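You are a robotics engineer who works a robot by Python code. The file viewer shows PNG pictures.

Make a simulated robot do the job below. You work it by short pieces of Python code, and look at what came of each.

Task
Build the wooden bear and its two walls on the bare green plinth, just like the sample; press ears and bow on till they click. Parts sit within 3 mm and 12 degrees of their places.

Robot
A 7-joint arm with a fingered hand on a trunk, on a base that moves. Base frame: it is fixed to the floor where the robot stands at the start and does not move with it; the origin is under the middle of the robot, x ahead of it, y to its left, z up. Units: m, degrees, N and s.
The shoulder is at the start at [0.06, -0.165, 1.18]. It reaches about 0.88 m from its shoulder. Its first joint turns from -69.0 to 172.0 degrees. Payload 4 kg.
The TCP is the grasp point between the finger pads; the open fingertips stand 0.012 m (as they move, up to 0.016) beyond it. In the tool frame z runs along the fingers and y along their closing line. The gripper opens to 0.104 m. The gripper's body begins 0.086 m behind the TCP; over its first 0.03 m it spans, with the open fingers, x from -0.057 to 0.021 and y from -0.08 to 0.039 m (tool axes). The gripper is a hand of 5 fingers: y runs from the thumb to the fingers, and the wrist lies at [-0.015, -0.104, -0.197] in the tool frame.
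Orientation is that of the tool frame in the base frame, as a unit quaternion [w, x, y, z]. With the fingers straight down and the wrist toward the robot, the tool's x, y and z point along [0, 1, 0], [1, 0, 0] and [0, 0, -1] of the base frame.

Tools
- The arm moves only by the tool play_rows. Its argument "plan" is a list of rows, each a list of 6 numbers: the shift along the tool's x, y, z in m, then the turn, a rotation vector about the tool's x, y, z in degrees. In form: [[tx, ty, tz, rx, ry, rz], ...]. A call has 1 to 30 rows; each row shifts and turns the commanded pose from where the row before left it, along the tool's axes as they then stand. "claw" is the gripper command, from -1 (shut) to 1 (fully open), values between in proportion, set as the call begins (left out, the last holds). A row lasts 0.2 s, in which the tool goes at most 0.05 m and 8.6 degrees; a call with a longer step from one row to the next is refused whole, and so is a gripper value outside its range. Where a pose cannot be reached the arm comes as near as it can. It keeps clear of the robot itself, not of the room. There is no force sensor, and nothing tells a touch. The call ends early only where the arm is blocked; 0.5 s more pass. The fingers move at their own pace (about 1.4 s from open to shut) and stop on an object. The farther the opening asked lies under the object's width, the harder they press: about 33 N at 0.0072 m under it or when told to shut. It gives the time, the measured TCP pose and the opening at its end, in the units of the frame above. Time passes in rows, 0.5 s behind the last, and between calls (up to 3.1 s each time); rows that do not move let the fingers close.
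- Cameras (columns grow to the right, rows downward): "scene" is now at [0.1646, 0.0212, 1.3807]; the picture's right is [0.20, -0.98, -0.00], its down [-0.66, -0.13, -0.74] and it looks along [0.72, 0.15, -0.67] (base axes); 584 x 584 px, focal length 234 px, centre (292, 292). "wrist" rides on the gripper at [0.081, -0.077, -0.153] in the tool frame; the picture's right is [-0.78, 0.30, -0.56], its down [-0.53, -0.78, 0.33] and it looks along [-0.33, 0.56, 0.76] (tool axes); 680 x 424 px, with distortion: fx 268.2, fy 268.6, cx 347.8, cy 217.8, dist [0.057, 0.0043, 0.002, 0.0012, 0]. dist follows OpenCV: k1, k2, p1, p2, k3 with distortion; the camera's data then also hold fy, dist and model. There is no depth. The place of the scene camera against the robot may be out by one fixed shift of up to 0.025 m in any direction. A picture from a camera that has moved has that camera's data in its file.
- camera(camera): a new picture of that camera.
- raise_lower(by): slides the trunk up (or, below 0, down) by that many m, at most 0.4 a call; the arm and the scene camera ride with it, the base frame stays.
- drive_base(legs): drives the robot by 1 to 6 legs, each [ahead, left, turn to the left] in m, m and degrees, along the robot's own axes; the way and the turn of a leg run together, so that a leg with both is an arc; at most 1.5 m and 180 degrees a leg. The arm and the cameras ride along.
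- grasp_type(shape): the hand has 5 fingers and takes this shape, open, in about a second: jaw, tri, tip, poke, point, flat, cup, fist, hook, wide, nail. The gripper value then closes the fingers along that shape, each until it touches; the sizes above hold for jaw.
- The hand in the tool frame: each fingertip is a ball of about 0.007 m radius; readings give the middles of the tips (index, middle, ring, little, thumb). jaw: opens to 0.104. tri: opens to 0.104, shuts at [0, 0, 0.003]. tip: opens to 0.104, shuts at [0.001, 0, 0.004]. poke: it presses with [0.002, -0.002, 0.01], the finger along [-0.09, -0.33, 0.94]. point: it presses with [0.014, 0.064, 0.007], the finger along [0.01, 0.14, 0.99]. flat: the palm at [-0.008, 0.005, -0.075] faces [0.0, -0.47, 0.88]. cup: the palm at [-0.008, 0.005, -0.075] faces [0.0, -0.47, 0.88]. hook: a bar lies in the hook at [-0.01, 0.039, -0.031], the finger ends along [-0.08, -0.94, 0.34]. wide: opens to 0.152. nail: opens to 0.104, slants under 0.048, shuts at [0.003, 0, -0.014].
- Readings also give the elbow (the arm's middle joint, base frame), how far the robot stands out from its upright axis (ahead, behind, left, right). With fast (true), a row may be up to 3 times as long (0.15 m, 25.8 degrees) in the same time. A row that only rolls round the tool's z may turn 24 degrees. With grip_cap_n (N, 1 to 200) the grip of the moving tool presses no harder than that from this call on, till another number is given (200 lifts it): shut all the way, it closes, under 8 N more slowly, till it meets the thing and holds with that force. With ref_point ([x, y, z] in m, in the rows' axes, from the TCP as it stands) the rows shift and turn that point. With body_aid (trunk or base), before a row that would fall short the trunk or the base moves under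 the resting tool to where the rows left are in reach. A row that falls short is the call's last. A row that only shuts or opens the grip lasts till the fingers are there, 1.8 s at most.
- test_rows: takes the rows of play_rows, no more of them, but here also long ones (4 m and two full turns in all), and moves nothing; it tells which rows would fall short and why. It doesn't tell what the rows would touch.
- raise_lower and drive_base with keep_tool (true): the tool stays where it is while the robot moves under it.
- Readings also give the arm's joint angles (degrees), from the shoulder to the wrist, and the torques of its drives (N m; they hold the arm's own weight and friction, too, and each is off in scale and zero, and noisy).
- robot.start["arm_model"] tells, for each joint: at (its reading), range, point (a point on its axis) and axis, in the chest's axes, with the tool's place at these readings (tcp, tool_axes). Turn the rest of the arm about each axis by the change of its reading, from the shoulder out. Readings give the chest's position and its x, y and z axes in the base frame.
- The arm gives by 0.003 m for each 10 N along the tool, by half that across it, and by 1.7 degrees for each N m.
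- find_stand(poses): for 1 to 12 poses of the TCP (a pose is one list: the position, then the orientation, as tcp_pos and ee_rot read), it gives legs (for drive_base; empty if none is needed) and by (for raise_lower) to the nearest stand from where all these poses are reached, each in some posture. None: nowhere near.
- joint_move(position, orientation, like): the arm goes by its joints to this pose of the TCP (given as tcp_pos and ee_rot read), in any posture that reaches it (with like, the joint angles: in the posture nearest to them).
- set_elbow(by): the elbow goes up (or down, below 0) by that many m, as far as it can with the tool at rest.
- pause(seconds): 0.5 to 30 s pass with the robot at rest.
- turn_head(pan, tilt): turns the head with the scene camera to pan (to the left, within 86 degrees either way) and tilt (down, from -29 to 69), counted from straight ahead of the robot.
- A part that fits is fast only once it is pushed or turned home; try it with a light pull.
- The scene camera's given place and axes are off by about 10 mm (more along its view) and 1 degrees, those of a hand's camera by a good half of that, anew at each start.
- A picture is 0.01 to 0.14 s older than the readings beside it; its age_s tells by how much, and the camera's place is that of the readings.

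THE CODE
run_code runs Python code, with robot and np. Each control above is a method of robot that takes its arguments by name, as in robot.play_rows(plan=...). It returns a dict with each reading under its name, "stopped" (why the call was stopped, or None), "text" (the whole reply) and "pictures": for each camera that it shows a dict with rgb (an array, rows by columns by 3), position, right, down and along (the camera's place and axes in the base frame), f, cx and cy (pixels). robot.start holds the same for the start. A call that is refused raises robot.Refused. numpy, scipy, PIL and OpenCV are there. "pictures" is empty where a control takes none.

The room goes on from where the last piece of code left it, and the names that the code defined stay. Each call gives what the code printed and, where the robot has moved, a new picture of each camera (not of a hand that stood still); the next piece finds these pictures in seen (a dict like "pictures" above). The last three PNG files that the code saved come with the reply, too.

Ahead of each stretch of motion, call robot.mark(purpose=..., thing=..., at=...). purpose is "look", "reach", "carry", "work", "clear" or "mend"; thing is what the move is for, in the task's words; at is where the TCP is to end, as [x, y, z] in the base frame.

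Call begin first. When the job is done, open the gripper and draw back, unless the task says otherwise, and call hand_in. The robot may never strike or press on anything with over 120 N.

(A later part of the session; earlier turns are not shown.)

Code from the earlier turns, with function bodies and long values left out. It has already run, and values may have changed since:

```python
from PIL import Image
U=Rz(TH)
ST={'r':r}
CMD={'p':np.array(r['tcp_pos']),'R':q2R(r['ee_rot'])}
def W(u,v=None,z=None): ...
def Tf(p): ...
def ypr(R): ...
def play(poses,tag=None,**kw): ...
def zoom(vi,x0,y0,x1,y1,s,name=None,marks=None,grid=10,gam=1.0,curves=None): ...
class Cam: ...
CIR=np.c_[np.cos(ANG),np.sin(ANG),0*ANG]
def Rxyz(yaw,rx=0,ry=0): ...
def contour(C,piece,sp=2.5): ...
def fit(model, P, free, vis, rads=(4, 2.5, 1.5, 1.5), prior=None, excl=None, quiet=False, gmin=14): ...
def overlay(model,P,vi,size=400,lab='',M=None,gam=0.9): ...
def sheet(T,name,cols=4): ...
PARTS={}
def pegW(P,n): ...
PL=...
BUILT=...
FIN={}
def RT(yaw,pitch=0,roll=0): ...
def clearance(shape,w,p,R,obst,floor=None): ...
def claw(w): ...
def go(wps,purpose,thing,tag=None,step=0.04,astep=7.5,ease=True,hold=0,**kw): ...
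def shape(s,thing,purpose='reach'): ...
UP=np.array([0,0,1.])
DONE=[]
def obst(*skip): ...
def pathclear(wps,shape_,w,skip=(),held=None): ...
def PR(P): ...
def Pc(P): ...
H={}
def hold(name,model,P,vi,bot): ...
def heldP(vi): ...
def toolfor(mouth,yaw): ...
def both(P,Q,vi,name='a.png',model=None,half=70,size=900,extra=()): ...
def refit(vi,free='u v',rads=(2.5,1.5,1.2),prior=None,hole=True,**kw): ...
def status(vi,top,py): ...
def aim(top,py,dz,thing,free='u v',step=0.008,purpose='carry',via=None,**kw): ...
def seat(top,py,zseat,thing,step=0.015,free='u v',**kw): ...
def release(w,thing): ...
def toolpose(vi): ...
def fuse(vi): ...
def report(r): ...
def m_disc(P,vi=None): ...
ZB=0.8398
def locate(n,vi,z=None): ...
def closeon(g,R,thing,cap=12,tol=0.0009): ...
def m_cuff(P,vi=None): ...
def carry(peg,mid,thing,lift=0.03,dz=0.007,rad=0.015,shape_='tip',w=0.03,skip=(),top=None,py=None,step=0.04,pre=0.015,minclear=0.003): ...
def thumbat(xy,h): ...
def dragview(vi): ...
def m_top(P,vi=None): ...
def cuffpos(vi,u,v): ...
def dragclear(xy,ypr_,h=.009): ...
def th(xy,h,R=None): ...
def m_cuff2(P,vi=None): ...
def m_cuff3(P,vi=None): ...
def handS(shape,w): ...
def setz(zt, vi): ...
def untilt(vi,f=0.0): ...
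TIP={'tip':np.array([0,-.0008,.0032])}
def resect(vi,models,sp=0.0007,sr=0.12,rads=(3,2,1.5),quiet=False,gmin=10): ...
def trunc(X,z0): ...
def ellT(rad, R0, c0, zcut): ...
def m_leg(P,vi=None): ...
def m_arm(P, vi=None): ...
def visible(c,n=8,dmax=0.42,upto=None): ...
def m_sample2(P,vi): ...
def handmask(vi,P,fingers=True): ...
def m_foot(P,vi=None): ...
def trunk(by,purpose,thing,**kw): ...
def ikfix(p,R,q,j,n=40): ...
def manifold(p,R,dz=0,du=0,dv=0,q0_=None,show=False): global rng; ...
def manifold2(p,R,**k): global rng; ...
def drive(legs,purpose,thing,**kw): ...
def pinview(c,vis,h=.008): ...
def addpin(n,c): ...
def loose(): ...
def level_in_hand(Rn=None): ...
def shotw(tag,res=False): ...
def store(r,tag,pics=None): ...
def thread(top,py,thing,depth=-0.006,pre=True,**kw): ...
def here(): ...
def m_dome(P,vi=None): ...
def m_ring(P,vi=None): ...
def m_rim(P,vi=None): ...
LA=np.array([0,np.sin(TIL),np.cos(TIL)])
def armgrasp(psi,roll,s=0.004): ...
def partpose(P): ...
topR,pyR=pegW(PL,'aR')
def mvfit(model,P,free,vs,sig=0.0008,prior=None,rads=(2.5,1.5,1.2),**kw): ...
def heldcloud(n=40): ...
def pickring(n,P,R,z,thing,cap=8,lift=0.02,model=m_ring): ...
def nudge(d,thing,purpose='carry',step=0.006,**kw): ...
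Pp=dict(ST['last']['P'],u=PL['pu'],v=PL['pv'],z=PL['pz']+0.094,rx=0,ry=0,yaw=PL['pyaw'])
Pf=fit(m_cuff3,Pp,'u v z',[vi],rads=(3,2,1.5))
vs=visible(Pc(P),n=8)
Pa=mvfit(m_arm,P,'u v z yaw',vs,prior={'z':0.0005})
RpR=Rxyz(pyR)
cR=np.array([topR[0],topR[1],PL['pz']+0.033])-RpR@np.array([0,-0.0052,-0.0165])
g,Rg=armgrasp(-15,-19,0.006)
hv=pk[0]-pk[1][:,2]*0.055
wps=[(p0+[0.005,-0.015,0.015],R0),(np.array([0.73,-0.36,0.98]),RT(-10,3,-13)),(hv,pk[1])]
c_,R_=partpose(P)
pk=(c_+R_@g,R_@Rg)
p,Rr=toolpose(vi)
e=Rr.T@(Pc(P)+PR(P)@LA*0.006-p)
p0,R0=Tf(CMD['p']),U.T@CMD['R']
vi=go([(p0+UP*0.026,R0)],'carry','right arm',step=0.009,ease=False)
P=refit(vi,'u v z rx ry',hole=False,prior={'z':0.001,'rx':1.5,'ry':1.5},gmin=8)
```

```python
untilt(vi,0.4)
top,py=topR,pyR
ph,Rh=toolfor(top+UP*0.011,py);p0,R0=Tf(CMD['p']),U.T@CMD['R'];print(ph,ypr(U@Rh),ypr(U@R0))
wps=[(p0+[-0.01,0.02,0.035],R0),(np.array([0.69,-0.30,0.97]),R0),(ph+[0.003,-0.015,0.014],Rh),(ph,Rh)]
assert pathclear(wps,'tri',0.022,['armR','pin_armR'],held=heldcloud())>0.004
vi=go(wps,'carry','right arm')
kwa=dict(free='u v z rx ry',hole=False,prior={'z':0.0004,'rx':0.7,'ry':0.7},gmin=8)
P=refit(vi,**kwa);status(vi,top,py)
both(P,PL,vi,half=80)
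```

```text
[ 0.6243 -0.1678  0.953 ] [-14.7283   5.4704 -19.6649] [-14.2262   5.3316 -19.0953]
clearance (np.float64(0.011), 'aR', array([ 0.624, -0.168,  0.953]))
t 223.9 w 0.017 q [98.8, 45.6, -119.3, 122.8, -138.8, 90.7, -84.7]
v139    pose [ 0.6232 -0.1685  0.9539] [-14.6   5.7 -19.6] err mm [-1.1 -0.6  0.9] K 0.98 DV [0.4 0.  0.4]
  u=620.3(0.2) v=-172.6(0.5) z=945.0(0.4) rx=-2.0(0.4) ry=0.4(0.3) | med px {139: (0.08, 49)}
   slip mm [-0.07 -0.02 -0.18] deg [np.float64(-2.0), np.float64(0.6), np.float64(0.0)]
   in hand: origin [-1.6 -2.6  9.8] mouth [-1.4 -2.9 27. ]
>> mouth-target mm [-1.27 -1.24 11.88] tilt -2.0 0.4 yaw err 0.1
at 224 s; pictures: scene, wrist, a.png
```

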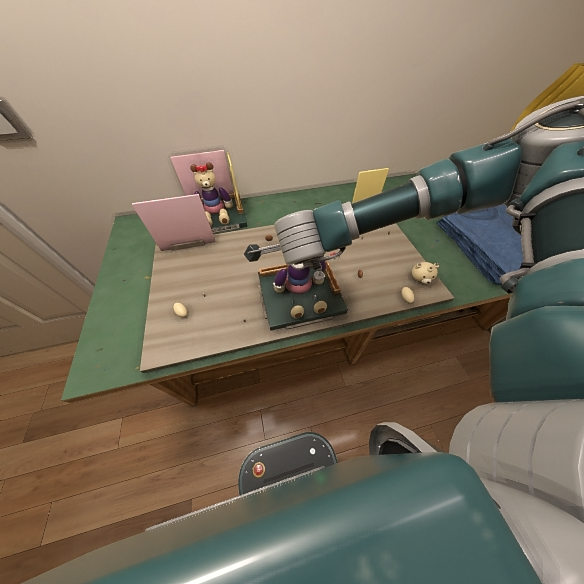

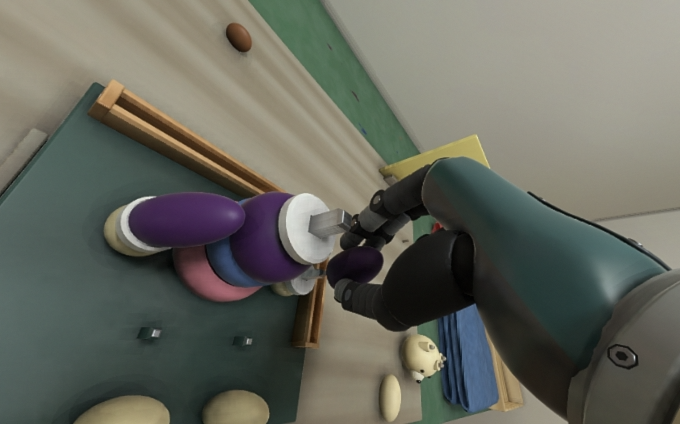

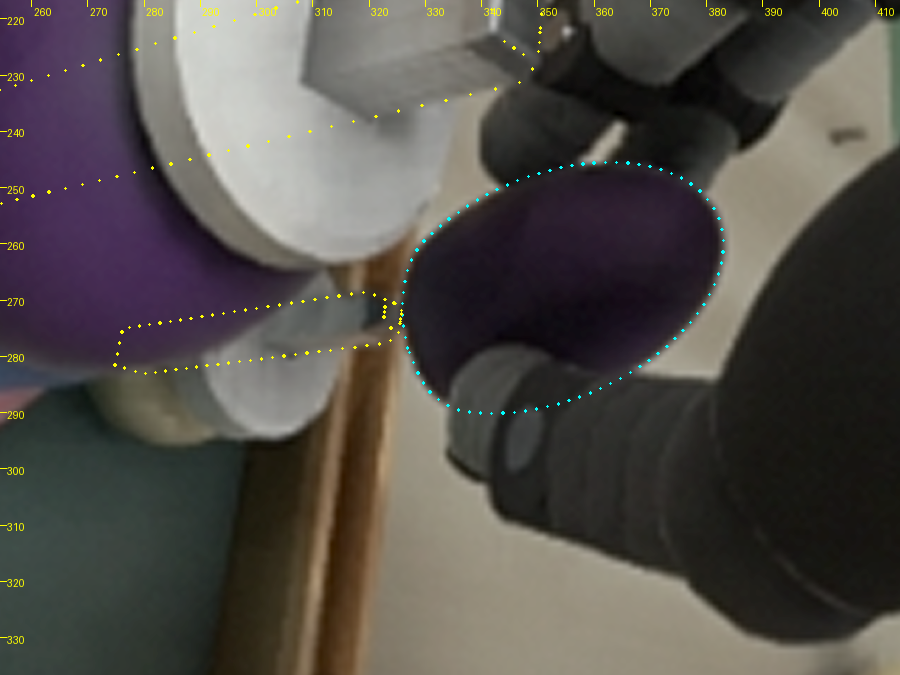

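```python
print(ST['r']['fingertips'])
def cmpv(vs,x0=315,y0=225,x1=400,y1=305,s=6,gam=0.6,name='a.png',marks=()):
    ims=[zoom(v,x0,y0,x1,y1,s,marks=list(marks),gam=gam) for v in vs]
    w,h=ims[0].size;I=Image.new('RGB',(w*len(ims),h))
    for i,m in enumerate(ims): I.paste(m,(i*w,0))
    I.save(name)
C=Cam(vi);pc=m_arm(heldP(vi))[0];i0,i1,f,N,_=contour(C,pc,2);pp=C(pc[1][i0]*(1-f[:,None])+pc[1][i1]*f[:,None])
cmpv([137,138,139],marks=[(pp,'cyan')])
```

```text
[[0.0088, 0.0127, 0.0051], [-0.0087, 0.0159, 0.0022], [-0.0254, -0.0047, -0.0647], [-0.0374, -0.0048, -0.0697], [0.0002, -0.021, 0.0033]]
at 224 s; pictures: a.png
```

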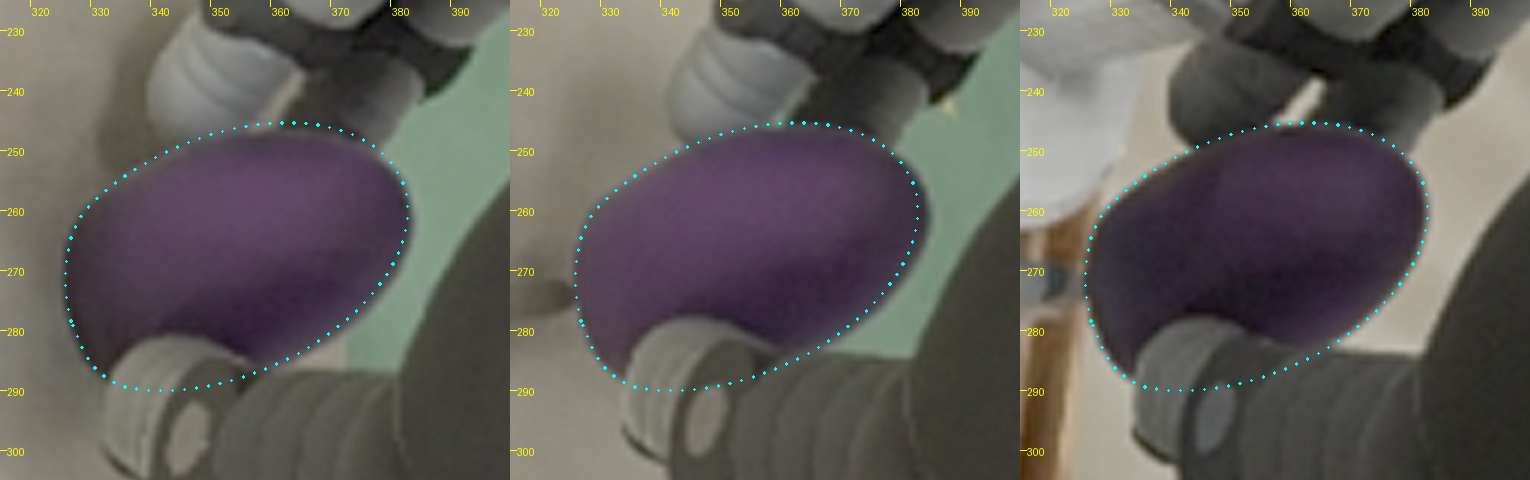

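```python
untilt(vi,0.7)
vi,e=aim(top,py,0.003,'right arm',**kwa)
ok=False
if np.hypot(*e[:2])<0.001:
    c0=H['c'].copy();vi=nudge([-e[0]*.6,-e[1]*.6,-0.006-e[2]],'right arm',step=0.004,**kwa);e=status(vi,top,py);ok=e[2]<-0.004 and np.linalg.norm(H['c']-c0)<0.0015
print(ok)
both(heldP(vi),PL,vi,half=60)
print(ST['r']['fingertips'],ST['r']['width'])
```

```text
t 224.7 w 0.0174 q [97.9, 46.1, -119.4, 122.5, -139.9, 89.2, -84.0]
v140    pose [ 0.6245 -0.1685  0.945 ] [-14.8   5.4 -18.4] err mm [ 0.1 -0.4 -0.3] K 0.52 DV [-0.8 -0.1  0.1]
  u=621.5(0.2) v=-172.7(0.4) z=935.9(0.4) rx=-0.8(0.4) ry=1.5(0.5) | med px {140: (0.09, 49)}
   slip mm [-0.07 -0.3  -0.12] deg [np.float64(-0.6), np.float64(1.2), np.float64(0.0)]
   in hand: origin [-1.8 -2.6 10. ] mouth [-1.7 -3.2 27.2]
>> mouth-target mm [-0.41 -0.99  2.68] tilt -0.8 1.5 yaw err 0.0
False
[[0.0088, 0.0127, 0.0051], [-0.0087, 0.0159, 0.0022], [-0.0254, -0.0047, -0.0647], [-0.0374, -0.0048, -0.0697], [0.0002, -0.021, 0.0033]] 0.0174
at 225 s; pictures: scene, wrist, a.png
```

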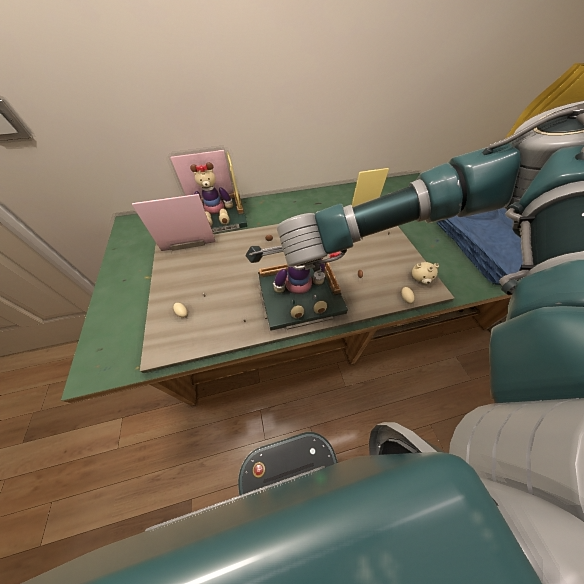

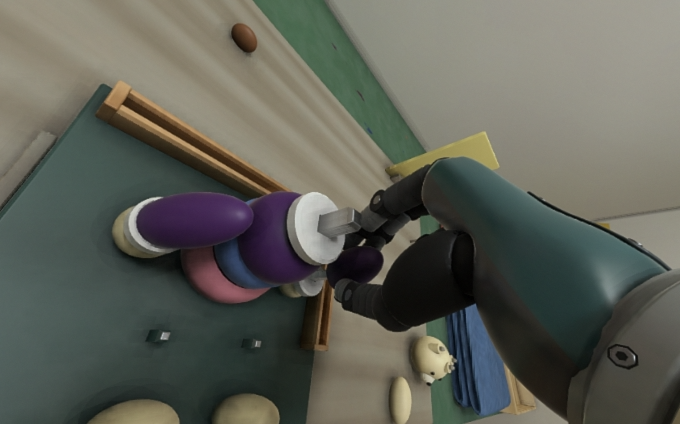

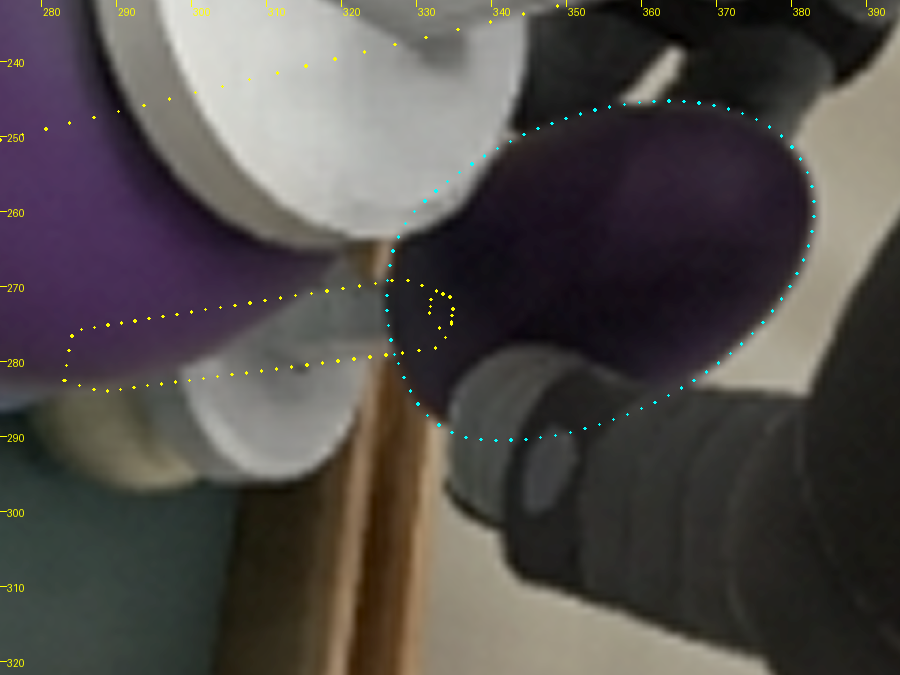

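```python
def occl(n): 
    return [('hull',FIN[k][::2],dict(occ=1)) for k in n]
def m_armO(P,vi=None): return m_arm(P)+occl(['collar','chest','blue'])
P=heldP(vi);P['ry']=0.4;hold('armR',m_armO,P,vi,H['bot'])
kwb=dict(free='u v z',hole=False,prior={'z':0.0005,'u':0.001,'v':0.001},gmin=8)
refit(vi,**kwb);e=status(vi,top,py)
c0=H['c'].copy();vi=nudge([-e[0]*.6,-e[1]*.6,-0.006-e[2]],'right arm',step=0.004,**kwb);e=status(vi,top,py);ok=e[2]<-0.004 and np.linalg.norm(H['c']-c0)<0.0012
print(ok,ST['r']['fingertips'],ST['r']['width'])
both(heldP(vi),PL,vi,half=60)
```

```text
in hand: origin [-1.8 -2.6 10. ] mouth [-1.6 -2.9 27.3]
  u=621.7(0.1) v=-172.2(0.4) z=936.2(0.2) | med px {140: (0.08, 41)}
   slip mm [0.16 0.5  0.28] deg [np.float64(0.0), np.float64(0.0), np.float64(0.0)]
   in hand: origin [-1.4 -2.5  9.5] mouth [-1.2 -2.9 26.8]
>> mouth-target mm [ 0.07 -0.49  2.95] tilt -0.8 0.4 yaw err 0.0
t 225.6 w 0.0174 q [96.6, 45.6, -119.9, 121.7, -140.9, 88.7, -83.3]
v141    pose [ 0.6248 -0.1676  0.9349] [-14.8   5.3 -18.4] err mm [ 0.5  0.3 -1.3] K 0.37 DV [-0.6 -0.1  0.3]
  u=621.8(0.1) v=-170.8(0.4) z=926.5(0.3) | med px {141: (0.08, 30)}
   slip mm [-0.19  0.65  0.42] deg [np.float64(0.0), np.float64(0.0), np.float64(0.0)]
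   in hand: origin [-1.  -2.8  8.9] mouth [-0.8 -3.2 26.2]
>> mouth-target mm [ 0.2   1.01 -6.72] tilt -0.7 0.5 yaw err 0.1
True [[0.0088, 0.0127, 0.0051], [-0.0087, 0.0159, 0.0022], [-0.0254, -0.0047, -0.0647], [-0.0374, -0.0048, -0.0697], [0.0002, -0.021, 0.0033]] 0.0174
at 226 s; pictures: scene, wrist, a.png
```

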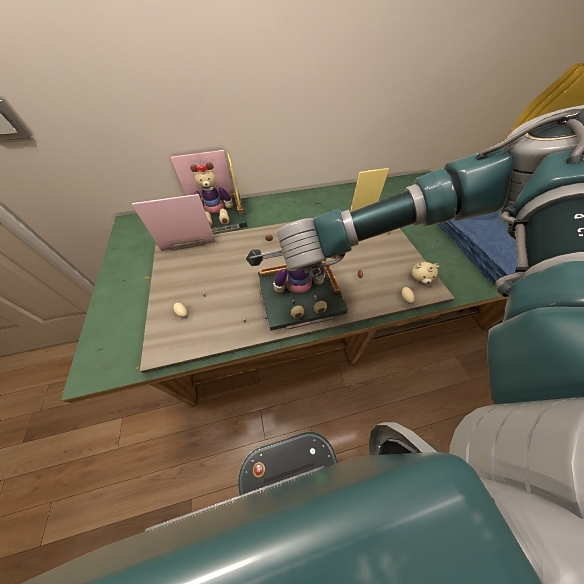

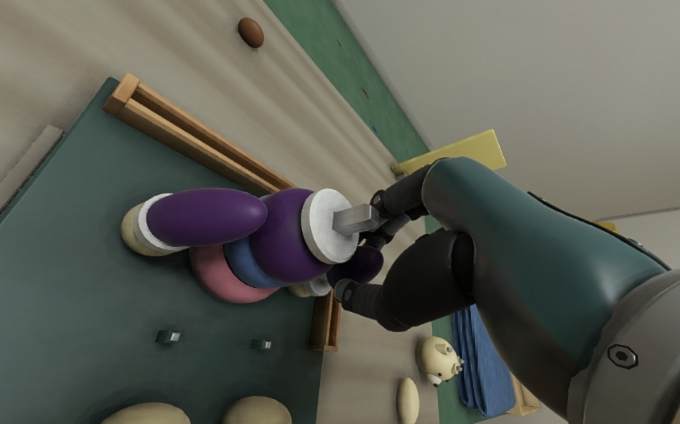

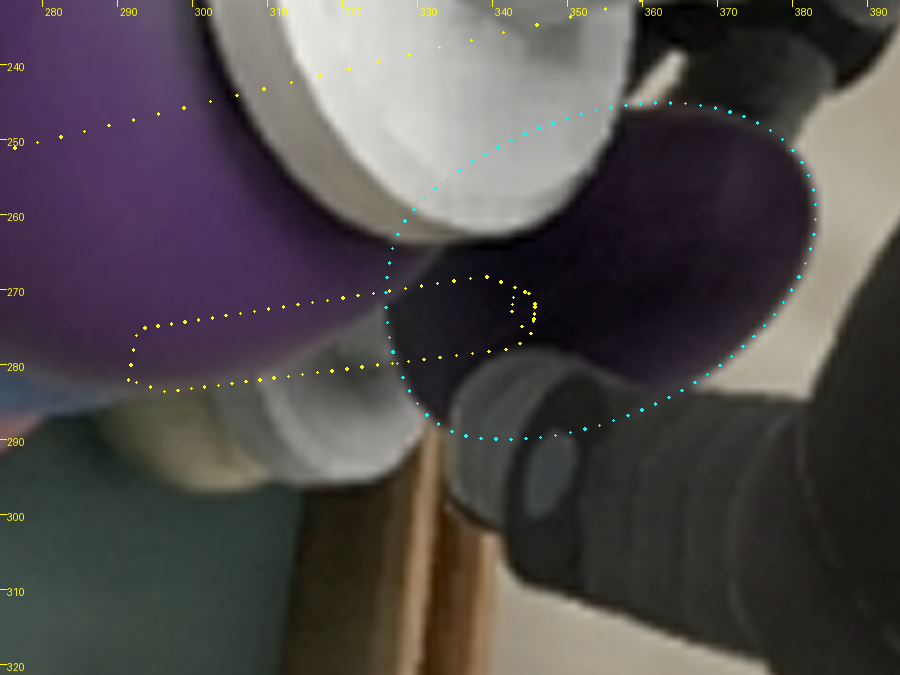

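```python
vi=nudge([0,-0.0003,-0.013],'right arm',step=0.006,**kwb);e=status(vi,top,py)
both(heldP(vi),PL,vi,half=60,name='b.png')
if e[2]<-0.0175:
    vi=release(0.040,'right arm')
    Pp=dict(PARTS['armR'],u=top[0]+(Rxyz(py)@[0,.0052,0])[0],v=top[1]+(Rxyz(py)@[0,.0052,0])[1],z=PL['pz']+0.033+0.0165,yaw=py)
    FIN['armR']=m_arm(Pp)[0][1][::4]
    both(Pp,PL,vi,model=m_arm,half=60)
```

```text
t 226.6 w 0.0174 q [95.1, 45.0, -120.5, 120.9, -142.5, 88.2, -82.2]
v142    pose [ 0.6246 -0.1669  0.9222] [-14.8   5.3 -18.3] err mm [ 0.1  1.3 -0.5] K 0.32 DV [-0.1 -0.1  0.2]
  u=621.3(0.3) v=-169.5(0.7) z=913.9(0.4) | med px {142: (0.07, 20)}
   slip mm [-0.33  0.5   0.1 ] deg [np.float64(0.0), np.float64(0.0), np.float64(0.0)]
   in hand: origin [-0.7 -3.3  8.7] mouth [-0.5 -3.6 26. ]
>> mouth-target mm [ -0.31   2.3  -19.32] tilt -0.7 0.4 yaw err 0.0
t 228.4 w 0.0407 q [95.1, 45.1, -120.5, 120.9, -142.5, 88.1, -82.3]
v143    pose [ 0.6246 -0.1674  0.9228] [-14.8   5.4 -18.3] err mm [0.1 0.3 0.2] K 0 DV [ 0.2 -0.1  0.1]
at 228 s; pictures: scene, wrist, b.png, a.png
```

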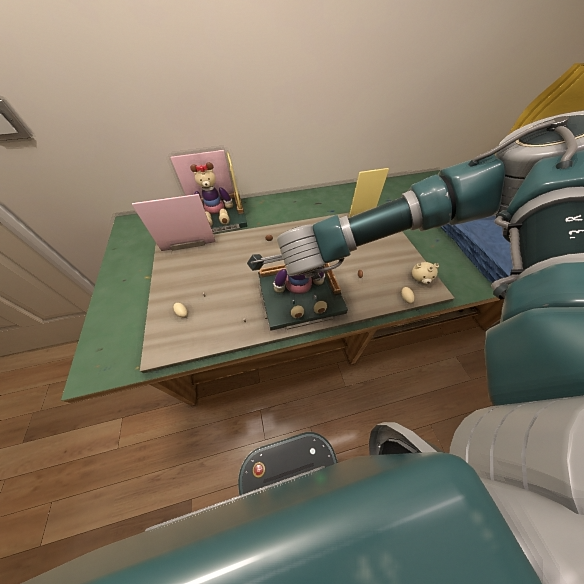

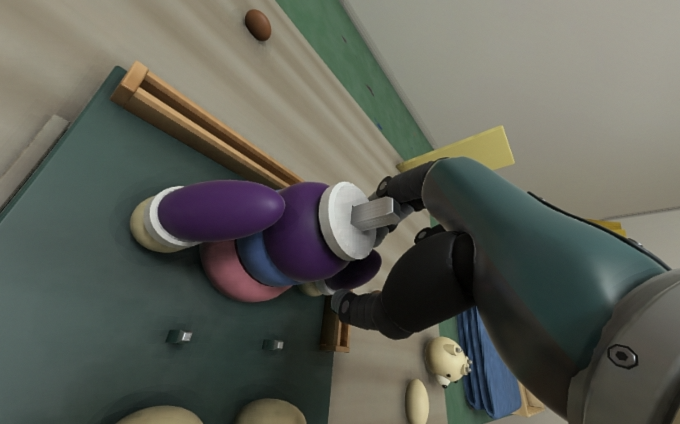

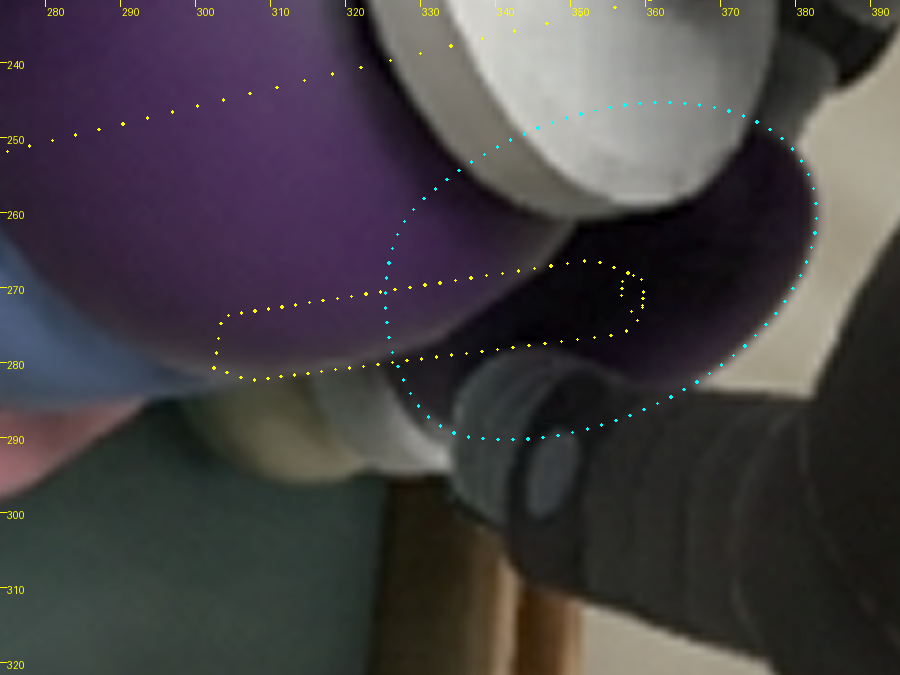

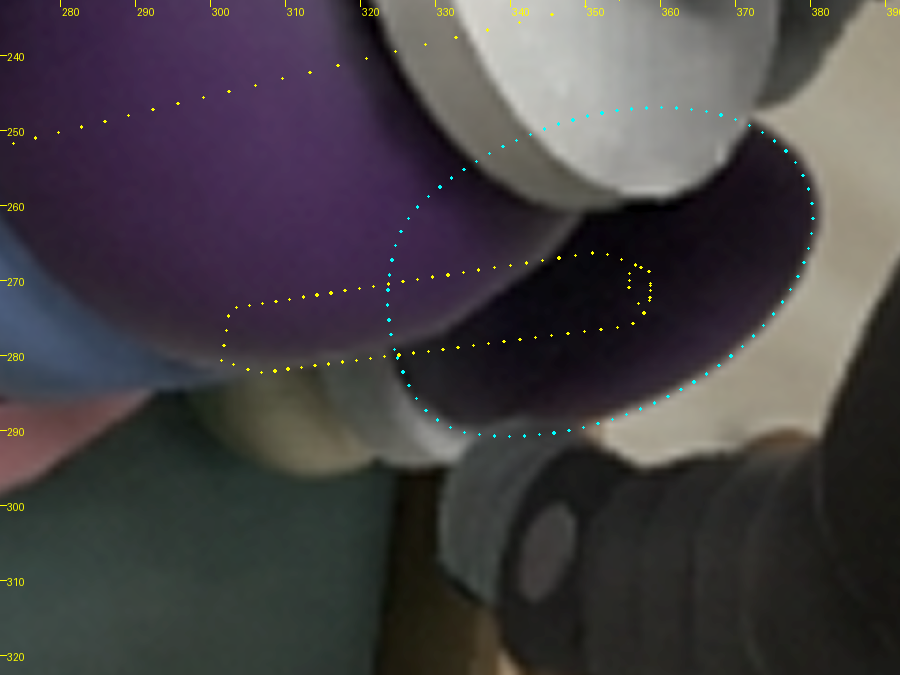

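```python
ims=[]
LG={}
for n in('legR','legL'):
    P=PARTS[n];vs=visible(Pc(P),n=6);print(n,vs)
    LG[n]=mvfit(m_leg,P,'u v z yaw a b c ry rx',vs,prior={'z':0.001})
    ims+=[overlay(mvfit.mm,mvfit.Q,v,size=250,M=fit.M) for v in vs[:4]]
sheet(ims,'b.png')
for n,pg in(('legR','lR'),('legL','lL')):
    top,py=pegW(PL,pg)
    for roll in (0,-6,-12):
        R=RT(py-90,0,roll);p=np.array([top[0],top[1],PL['pz']+0.0105+0.002])-R@TIP['tri']
        ob_=obst(n,pg);ob_['other']=FIN['legL' if n=='legR' else 'legR']
        P=PARTS[n];R2=RT(P['yaw']-90,0,roll);p2=np.array([P['u'],P['v'],0.850])-R2@TIP['tri']
        print(n,roll,[clearance('tri',w,p,R,ob_,PL['pz']) for w in(0.024,0.038)],manifold(p,R),'pick',clearance('tri',0.05,p2,R2,obst(n),ZB),manifold(p2,R2)[0])
```

```text
legR [65, 13, 32]
{'u': 522.1, 'v': -408.3, 'z': 850.4, 'yaw': -8.3, 'a': 25.5, 'b': 14.0, 'c': 15.1, 'ry': 1.5, 'rx': -5.4} {65: [-0.1, -0.0, -0.0], 13: [-0.1, -0.1, -0.2], 32: [0.3, 0.1, -0.0]}
   res {65: (0.12, 33), 13: (0.18, 42), 32: (0.08, 34)}
legL [71, 52, 98, 51, 56, 70]
{'u': 633.8, 'v': 206.5, 'z': 851.2, 'yaw': 27.8, 'a': 25.6, 'b': 13.7, 'c': 16.4, 'ry': -0.3, 'rx': -4.2} {71: [-0.6, 0.4, 0.1], 52: [0.3, -0.5, -0.4], 98: [-0.0, 0.3, 0.4], 51: [-0.6, -0.5, 1.3], 56: [0.2, -0.3, -0.5], 70: [0.7, 0.7, -0.0]}
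   res {71: (0.08, 71), 52: (0.11, 83), 98: (0.1, 68), 51: (0.06, 78), 56: (0.06, 58), 70: (0.07, 48)}
legR 0 [(np.float64(0.0050000000000000044), 'floor'), (np.float64(0.0050000000000000044), 'floor')] (np.float64(19.4), (3, array([  97.,   31., -128.,  109., -102.,   93.,   -9.]))) pick (np.float64(0.0027000000000000357), 'floor') 25.3
legR -6 [(np.float64(0.004169250398490476), 'floor'), (np.float64(0.004169250398490476), 'floor')] (np.float64(19.3), (3, array([  97.,   30., -128.,  105.,  -97.,   93.,  -16.]))) pick (np.float64(0.0018692503984905073), 'floor') 24.5
legR -12 [(np.float64(0.003358558872724182), 'floor'), (np.float64(0.003358558872724182), 'floor')] (np.float64(18.9), (3, array([  97.,   28., -128.,  100.,  -92.,   93.,  -22.]))) pick (np.float64(0.0010585588727242135), 'floor') 22.6
legL 0 [(np.float64(0.0050000000000000044), 'floor'), (np.float64(0.0050000000000000044), 'floor')] (np.float64(21.6), (3, array([  96.,   22., -125.,  105.,  -97.,   93.,   -5.]))) pick (np.float64(0.0027000000000000357), 'floor') 3.8
legL -6 [(np.float64(0.004169250398490476), 'floor'), (np.float64(0.004169250398490476), 'floor')] (np.float64(21.3), (6, array([  96.,   21., -125.,  101.,  -92.,   94.,  -12.]))) pick (np.float64(0.0018692503984905073), 'floor') -99
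legL -12 [(np.float64(0.0006207163104746585), 'collar'), (np.float64(0.0006207163104746585), 'collar')] (np.float64(20.5), (6, array([  96.,   20., -126.,   96.,  -87.,   94.,  -19.]))) pick (np.float64(0.0010585588727242135), 'floor') -99
at 228 s; pictures: b.png
```

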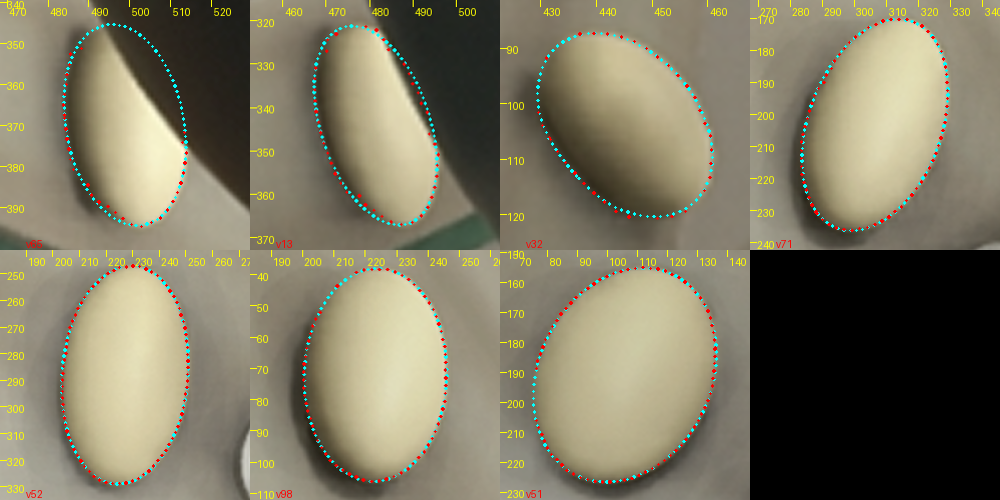

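```python
for n in('legR','legL'): PARTS[n].update(a=0.0255,b=0.0138,c=0.0158,z=0.8508,zb=0.0112)
P=PARTS['legR'];Rb=RT(P['yaw']-90);p0,R0=Tf(CMD['p']),U.T@CMD['R']
hv=np.array([P['u'],P['v'],0.895])
wps=[(p0+[0,-0.006,0.04],R0),(np.array([0.60,-0.25,0.98]),RT(-45,3,-10)),(np.array([0.54,-0.375,0.94]),RT(-85,0,-2)),(hv,Rb)]
assert pathclear(wps,'tri',0.044,['aR'])>0.003
vi=go(wps,'reach','right leg',claw=claw(0.046),astep=8,step=0.045)
def m_legT(P,vi=None):
    pc=m_leg(P)[0];c=Pc(P)
    return [(pc[0],pc[1],dict(keep=lambda X,p,C:(X-c)[:,2]>-0.003))]
P=fit(m_legT,P,'u v yaw',[vi],gmin=8)
overlay(m_leg,P,vi,size=500,M=fit.M).save('a.png')
```

```text
clearance (np.float64(0.0043), 'armR', array([ 0.625, -0.168,  0.928]))
t 231.4 w 0.0457 q [92.0, 76.8, -117.3, 112.9, -124.3, 95.1, -38.2]
v144    pose [ 0.522  -0.4087  0.8956] [-98.8  -0.1   0.1] err mm [-0.1 -0.1  0.6] K 0.99 DV [0. 0. 0.]
  u=521.4(0.1) v=-407.9(0.1) yaw=-10.7(0.5) | med px {144: (0.08, 32)}
at 231 s; pictures: scene, wrist, a.png
```

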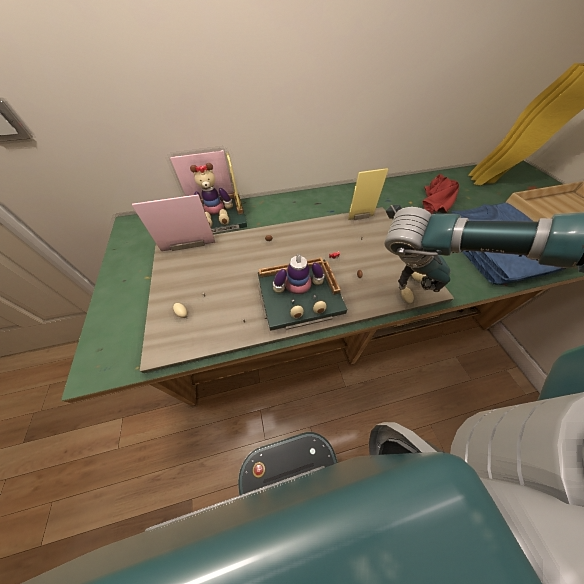

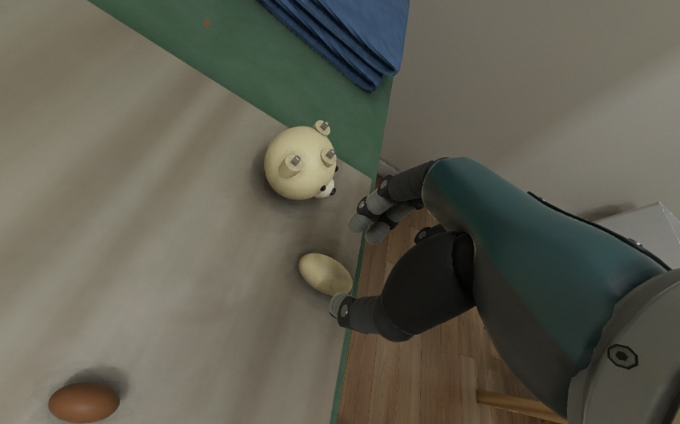

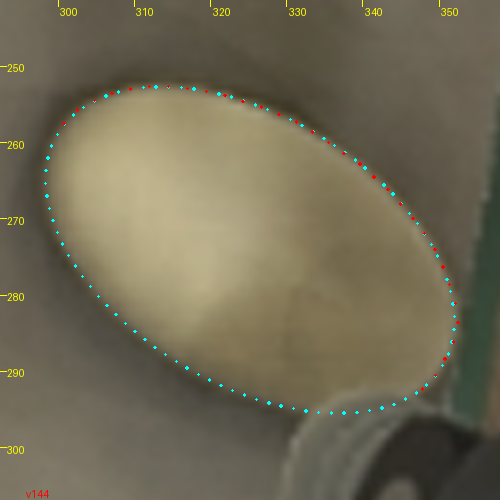

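```python
def pickleg(n,P,thing,roll=0):
    R=RT(P['yaw']-90,0,roll);g=np.array([P['u'],P['v'],0.8502])-R@np.array([0,0,0.0036])
    vi=go([(g,R)],'reach',thing,step=0.014)
    P=fit(m_legT,P,'u v yaw',[vi],gmin=8);p,Rr=toolpose(vi);e=Rr.T@(Pc(P)-p);print('part in tool',(e*1000).round(1))
    overlay(m_leg,P,vi,size=400,M=fit.M).save('c.png')
    if abs(e[0])>0.003 or abs(e[1])>0.003: return vi,P,False
    PARTS[n]=P;addpin(n,Pc(P))
    vi=closeon(Tf(CMD['p']),U.T@CMD['R'],thing,cap=8)
    P=fit(m_legT,P,'u v yaw',[vi],gmin=8,prior={'yaw':2});hold(n,m_leg,P,vi,[0,0,-P['zb']])
    overlay(m_leg,P,vi,size=500,M=fit.M).save('a.png')
    p0,R0=Tf(CMD['p']),U.T@CMD['R']
    vi=go([(p0+UP*0.028,R0)],'carry',thing,step=0.009,ease=False)
    P=refit(vi,'u v z yaw ry',hole=False,prior={'z':0.0007,'ry':1.5,'yaw':2},gmin=8)
    overlay(m_leg,P,vi,size=500,M=fit.M).save('b.png');print(ST['r']['fingertips'],ST['r']['width'])
    return vi,P,True
vi,P,ok=pickleg('legR',dict(P,yaw=-10),'right leg')
```

```text
t 232.7 w 0.0457 q [86.5, 73.5, -118.6, 109.0, -125.4, 90.3, -34.0]
v145    pose [ 0.521  -0.4072  0.8529] [-100.    -0.1   -0.2] err mm [-0.4  0.7 -0.9] K 0.66 DV [0. 0. 0.]
  u=522.3(0.1) v=-407.0(0.1) yaw=-10.5(0.3) | med px {145: (0.08, 40)}
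part in tool [ 1.3 -0.5  2.1]
   corr mm 0.0
t 234.2 w 0.0201 q [86.5, 73.5, -118.6, 109.0, -125.4, 90.3, -34.0]
[0.0092, 0.0169, 0.0037] [-0.0093, 0.0197, 0.0043] [-0.0001, -0.0187, 0.0033]
v146    pose [ 0.5211 -0.4072  0.853 ] [-99.9  -0.1  -0.2] err mm [ 0.   0.2 -0.2] K 0 DV [0. 0. 0.]
  u=522.4(0.3) v=-407.0(0.1) yaw=-5.8(1.2) | med px {146: (0.08, 30)}
   in hand: origin [ 1.2 -0.4  2.2] mouth [ 1.2 -0.4 13.4]
t 235.6 w 0.02 q [89.2, 75.9, -116.7, 111.7, -124.4, 94.1, -36.3]
v147    pose [ 0.52   -0.4067  0.8813] [-99.9  -0.1  -0.2] err mm [-1.1  0.8  0. ] K 0.51 DV [0. 0. 0.]
  u=521.1(0.3) v=-406.3(0.3) z=879.1(0.6) yaw=-6.4(1.0) ry=2.2(1.6) | med px {147: (0.09, 43)}
   slip mm [-0.11  0.18  0.04] deg [np.float64(0.0), np.float64(2.1), np.float64(-0.6)]
   in hand: origin [ 1.1 -0.6  2.2] mouth [ 0.7 -0.5 13.4]
[[0.0092, 0.0169, 0.0037], [-0.0083, 0.019, 0.0033], [-0.0255, -0.0055, -0.0644], [-0.0375, -0.0062, -0.0702], [-0.0001, -0.0187, 0.0033]] 0.02
at 236 s; pictures: scene, wrist, c.png, a.png, b.png
```

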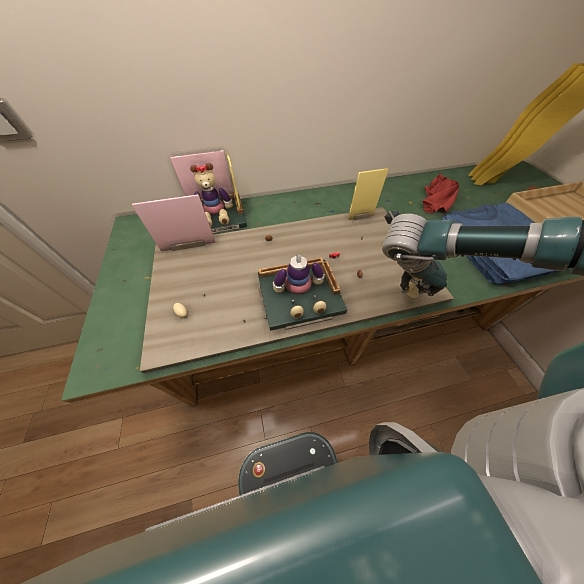

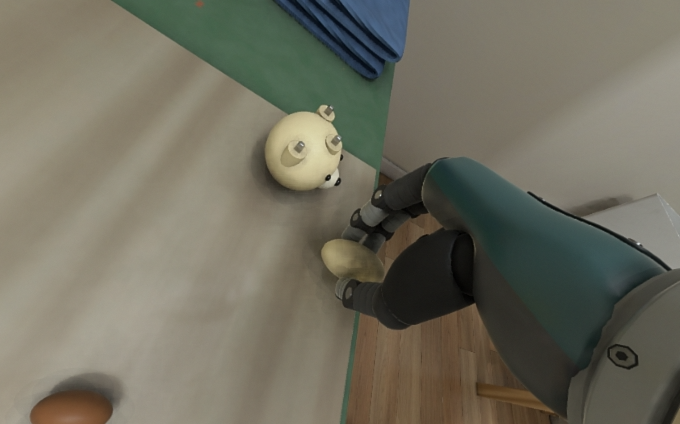

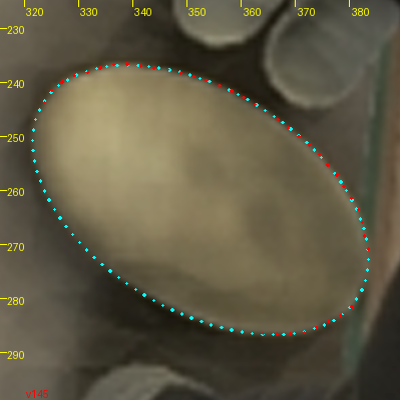

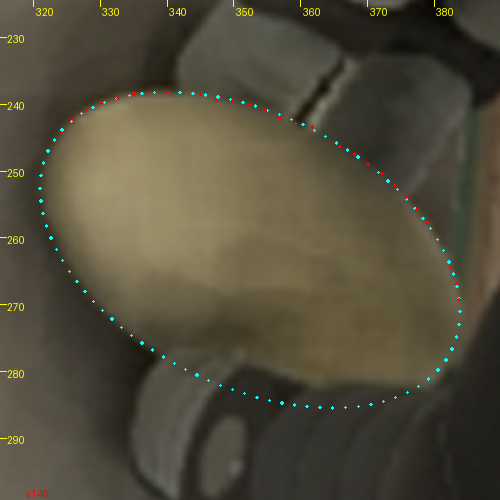

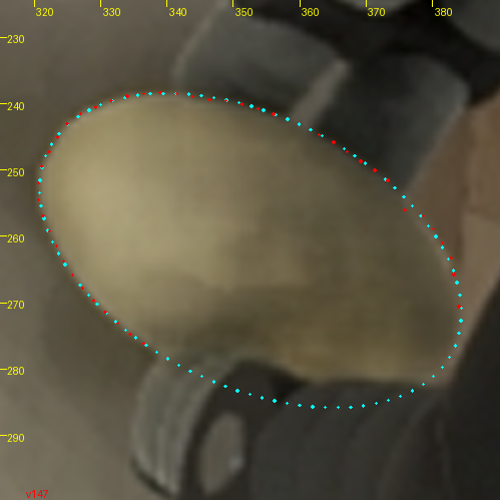

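```python
untilt(vi,0.3)
vi,top,py=carry('lR',[(0.53,-0.33,0.935),(0.562,-0.20,0.945)],'right leg',lift=0.02,dz=0.012,rad=0.014,shape_='tri',w=0.022,skip=['pin_legR'],pre=0.022)
kwl=dict(free='u v z yaw ry',hole=False,prior={'z':0.0004,'ry':0.8,'yaw':2},gmin=8)
P=refit(vi,**kwl);status(vi,top,py)
both(P,PL,vi,half=70)
c=Pc(PARTS['legR']);c[2]=ZB
X=np.r_[CIR[::6]*.0023+c,CIR[::6]*.0023+c+UP*0.011]
q=Cam(vi)(c+UP*.007)[0];print(q)
zoom(vi,q[0]-20,q[1]-15,q[0]+20,q[1]+15,16,'b.png',marks=[(Cam(vi)(X),'cyan')],gam=0.7)
print(ST['r']['fingertips'],ST['r']['width'])
```

```text
hover [ 0.5686 -0.1511  0.9015] [-94.1285  -0.1854   0.3967]
clearance (np.float64(0.013699999999999999), 'lR', array([ 0.569, -0.151,  0.902]))
t 238.0 w 0.0199 q [84.3, 38.2, -107.1, 110.0, -108.5, 109.0, -10.4]
v148    pose [ 0.5688 -0.1524  0.9009] [-94.4  -0.    0. ] err mm [ 0.1 -1.3 -0.6] K 0.97 DV [-0.3 -0.9 -0.7]
  u=568.4(0.4) v=-151.6(0.3) z=898.6(0.4) yaw=-8.2(1.4) ry=0.1(0.8) | med px {148: (0.1, 29)}
   slip mm [-1.48  0.33 -0.08] deg [np.float64(0.0), np.float64(-0.3), np.float64(-7.2)]
   in hand: origin [-0.4 -0.8  2.3] mouth [-0.5 -0.8 13.5]
>> mouth-target mm [-1.37 -1.02 11.27] tilt -0.1 0.1 yaw err -7.5
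[398.8253 121.25  ]
[[0.0076, 0.0162, 0.0045], [-0.0088, 0.0178, 0.0042], [-0.0254, -0.0042, -0.0653], [-0.0365, -0.0048, -0.0713], [0.002, -0.0182, 0.0034]] 0.0199
at 238 s; pictures: scene, wrist, a.png, b.png
```

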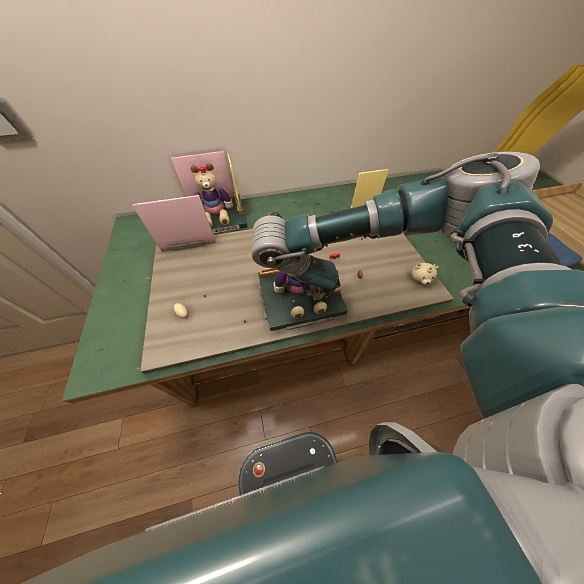

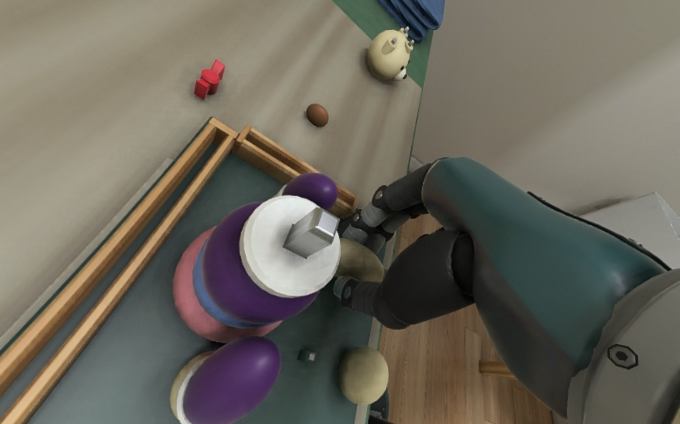

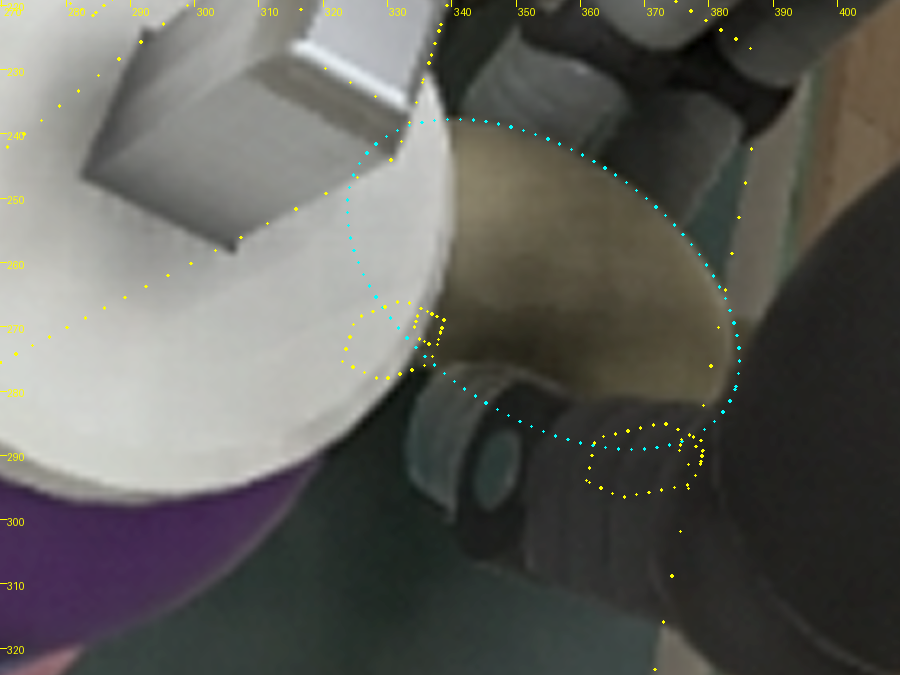

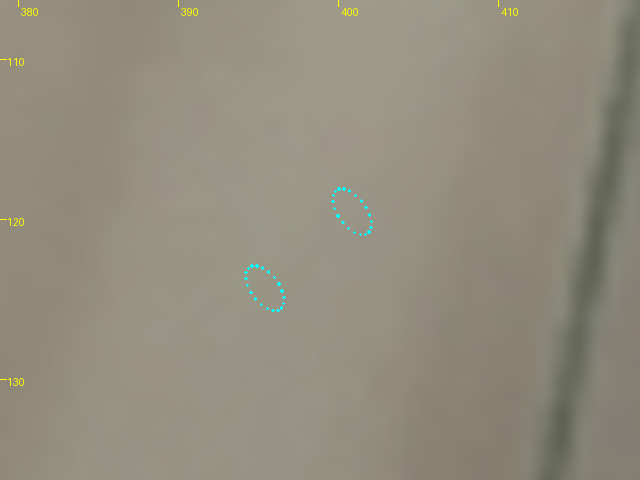

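```python
BUILT.pop('pin_legR')
P147=fit(m_leg,dict(PARTS['legR'],u=.5211,v=-.4063,z=.8791,yaw=-6.4,ry=0.7),'u v yaw',[147],gmin=8,prior={'yaw':2})
hold('legR',m_leg,P147,147,[0,0,-0.0112])
C=Cam(vi);pc=m_leg(heldP(vi))[0];i0,i1,f,N,_=contour(C,pc,2);pp=C(pc[1][i0]*(1-f[:,None])+pc[1][i1]*f[:,None])
cmpv([146,147,148],marks=[(pp,'cyan')],gam=0.7)
print(FIN['legR'].mean(0),pegW(PL,'lR'))
```

```text
u=521.2(0.1) v=-406.2(0.1) yaw=-6.0(0.6) | med px {147: (0.09, 44)}
   in hand: origin [ 1.2 -0.7  2.1] mouth [ 1.1 -0.6 13.3]
[ 0.5698 -0.1505  0.8726] (array([ 0.5697, -0.1506,  0.8761]), -0.6616304201067645)
at 238 s; pictures: a.png
```

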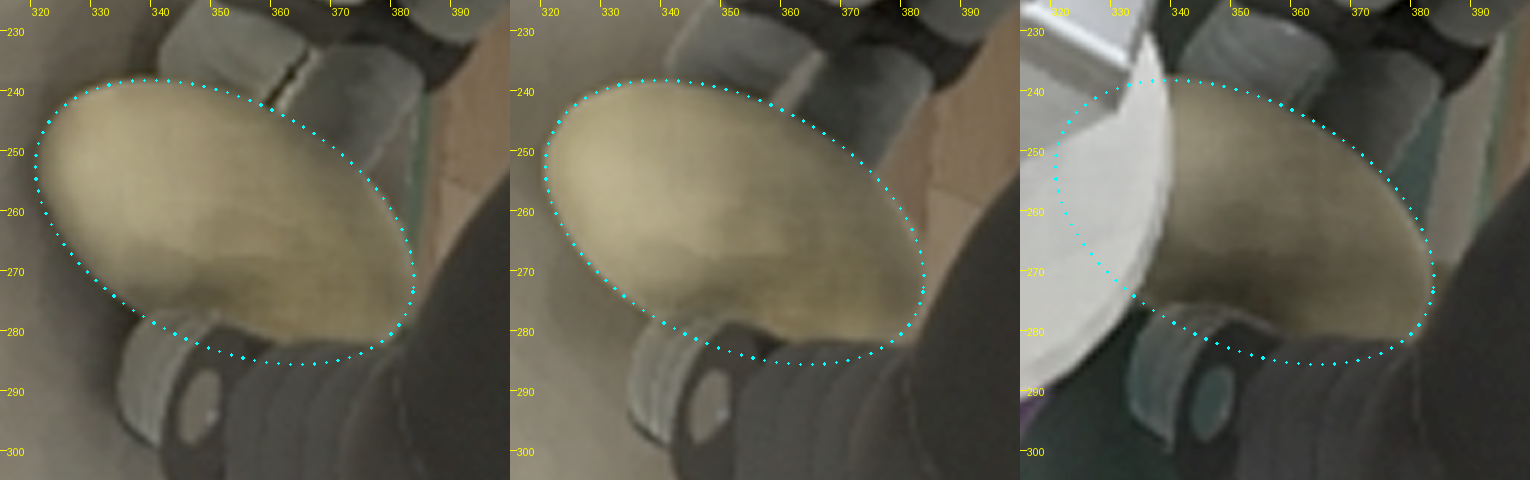

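```python
def bigocc(n,s=1.06):
    X=FIN[n];m=X.mean(0);return ('hull',(X[::2]-m)*s+m,dict(occ=1))
def m_legO(P,vi=None): return m_leg(P)+[bigocc('collar',1.08),bigocc('chest',1.03),('hull',BUILT['post'][::3],dict(occ=1))]
H['model']=m_legO
kwl=dict(free='u v z yaw',hole=False,prior={'z':0.0003,'u':0.0005,'v':0.0005,'yaw':1.5},gmin=8)
P=refit(vi,**kwl);status(vi,top,py)
vi,e=aim(top,py,0.003,'right leg',**kwl)
both(heldP(vi),PL,vi,half=60,model=m_leg)
print(ST['r']['fingertips'],ST['r']['width'])
```

```text
u=570.1(0.4) v=-151.7(0.2) z=898.7(0.3) yaw=-2.3(1.4) | med px {148: (0.07, 21)}
   slip mm [ 0.14  0.19 -0.06] deg [np.float64(0.0), np.float64(0.0), np.float64(-1.8)]
   in hand: origin [ 1.3 -0.9  2.2] mouth [ 1.2 -0.8 13.4]
>> mouth-target mm [ 0.3  -1.11 11.32] tilt -0.1 0.4 yaw err -1.7
t 238.9 w 0.0198 q [87.2, 37.2, -111.7, 110.8, -108.3, 105.4, -9.7]
v149    pose [ 0.5688 -0.1498  0.8937] [-92.7  -0.1   0.9] err mm [0.5 1.6 1.1] K 0.52 DV [-0.3  0.3  0.1]
  u=569.9(0.3) v=-148.9(0.2) z=891.5(0.3) yaw=0.1(1.2) | med px {149: (0.04, 18)}
   slip mm [-0.33  0.1   0.04] deg [np.float64(0.0), np.float64(0.0), np.float64(0.7)]
   in hand: origin [ 1.  -0.9  2.2] mouth [ 0.9 -0.9 13.4]
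>> mouth-target mm [0.22 1.7  4.19] tilt -0.1 -0.4 yaw err 0.8
[[0.0076, 0.0162, 0.0045], [-0.0088, 0.0178, 0.0042], [-0.0254, -0.0042, -0.0653], [-0.0365, -0.0048, -0.0713], [-0.0003, -0.0186, 0.0028]] 0.0198
at 239 s; pictures: scene, wrist, a.png
```

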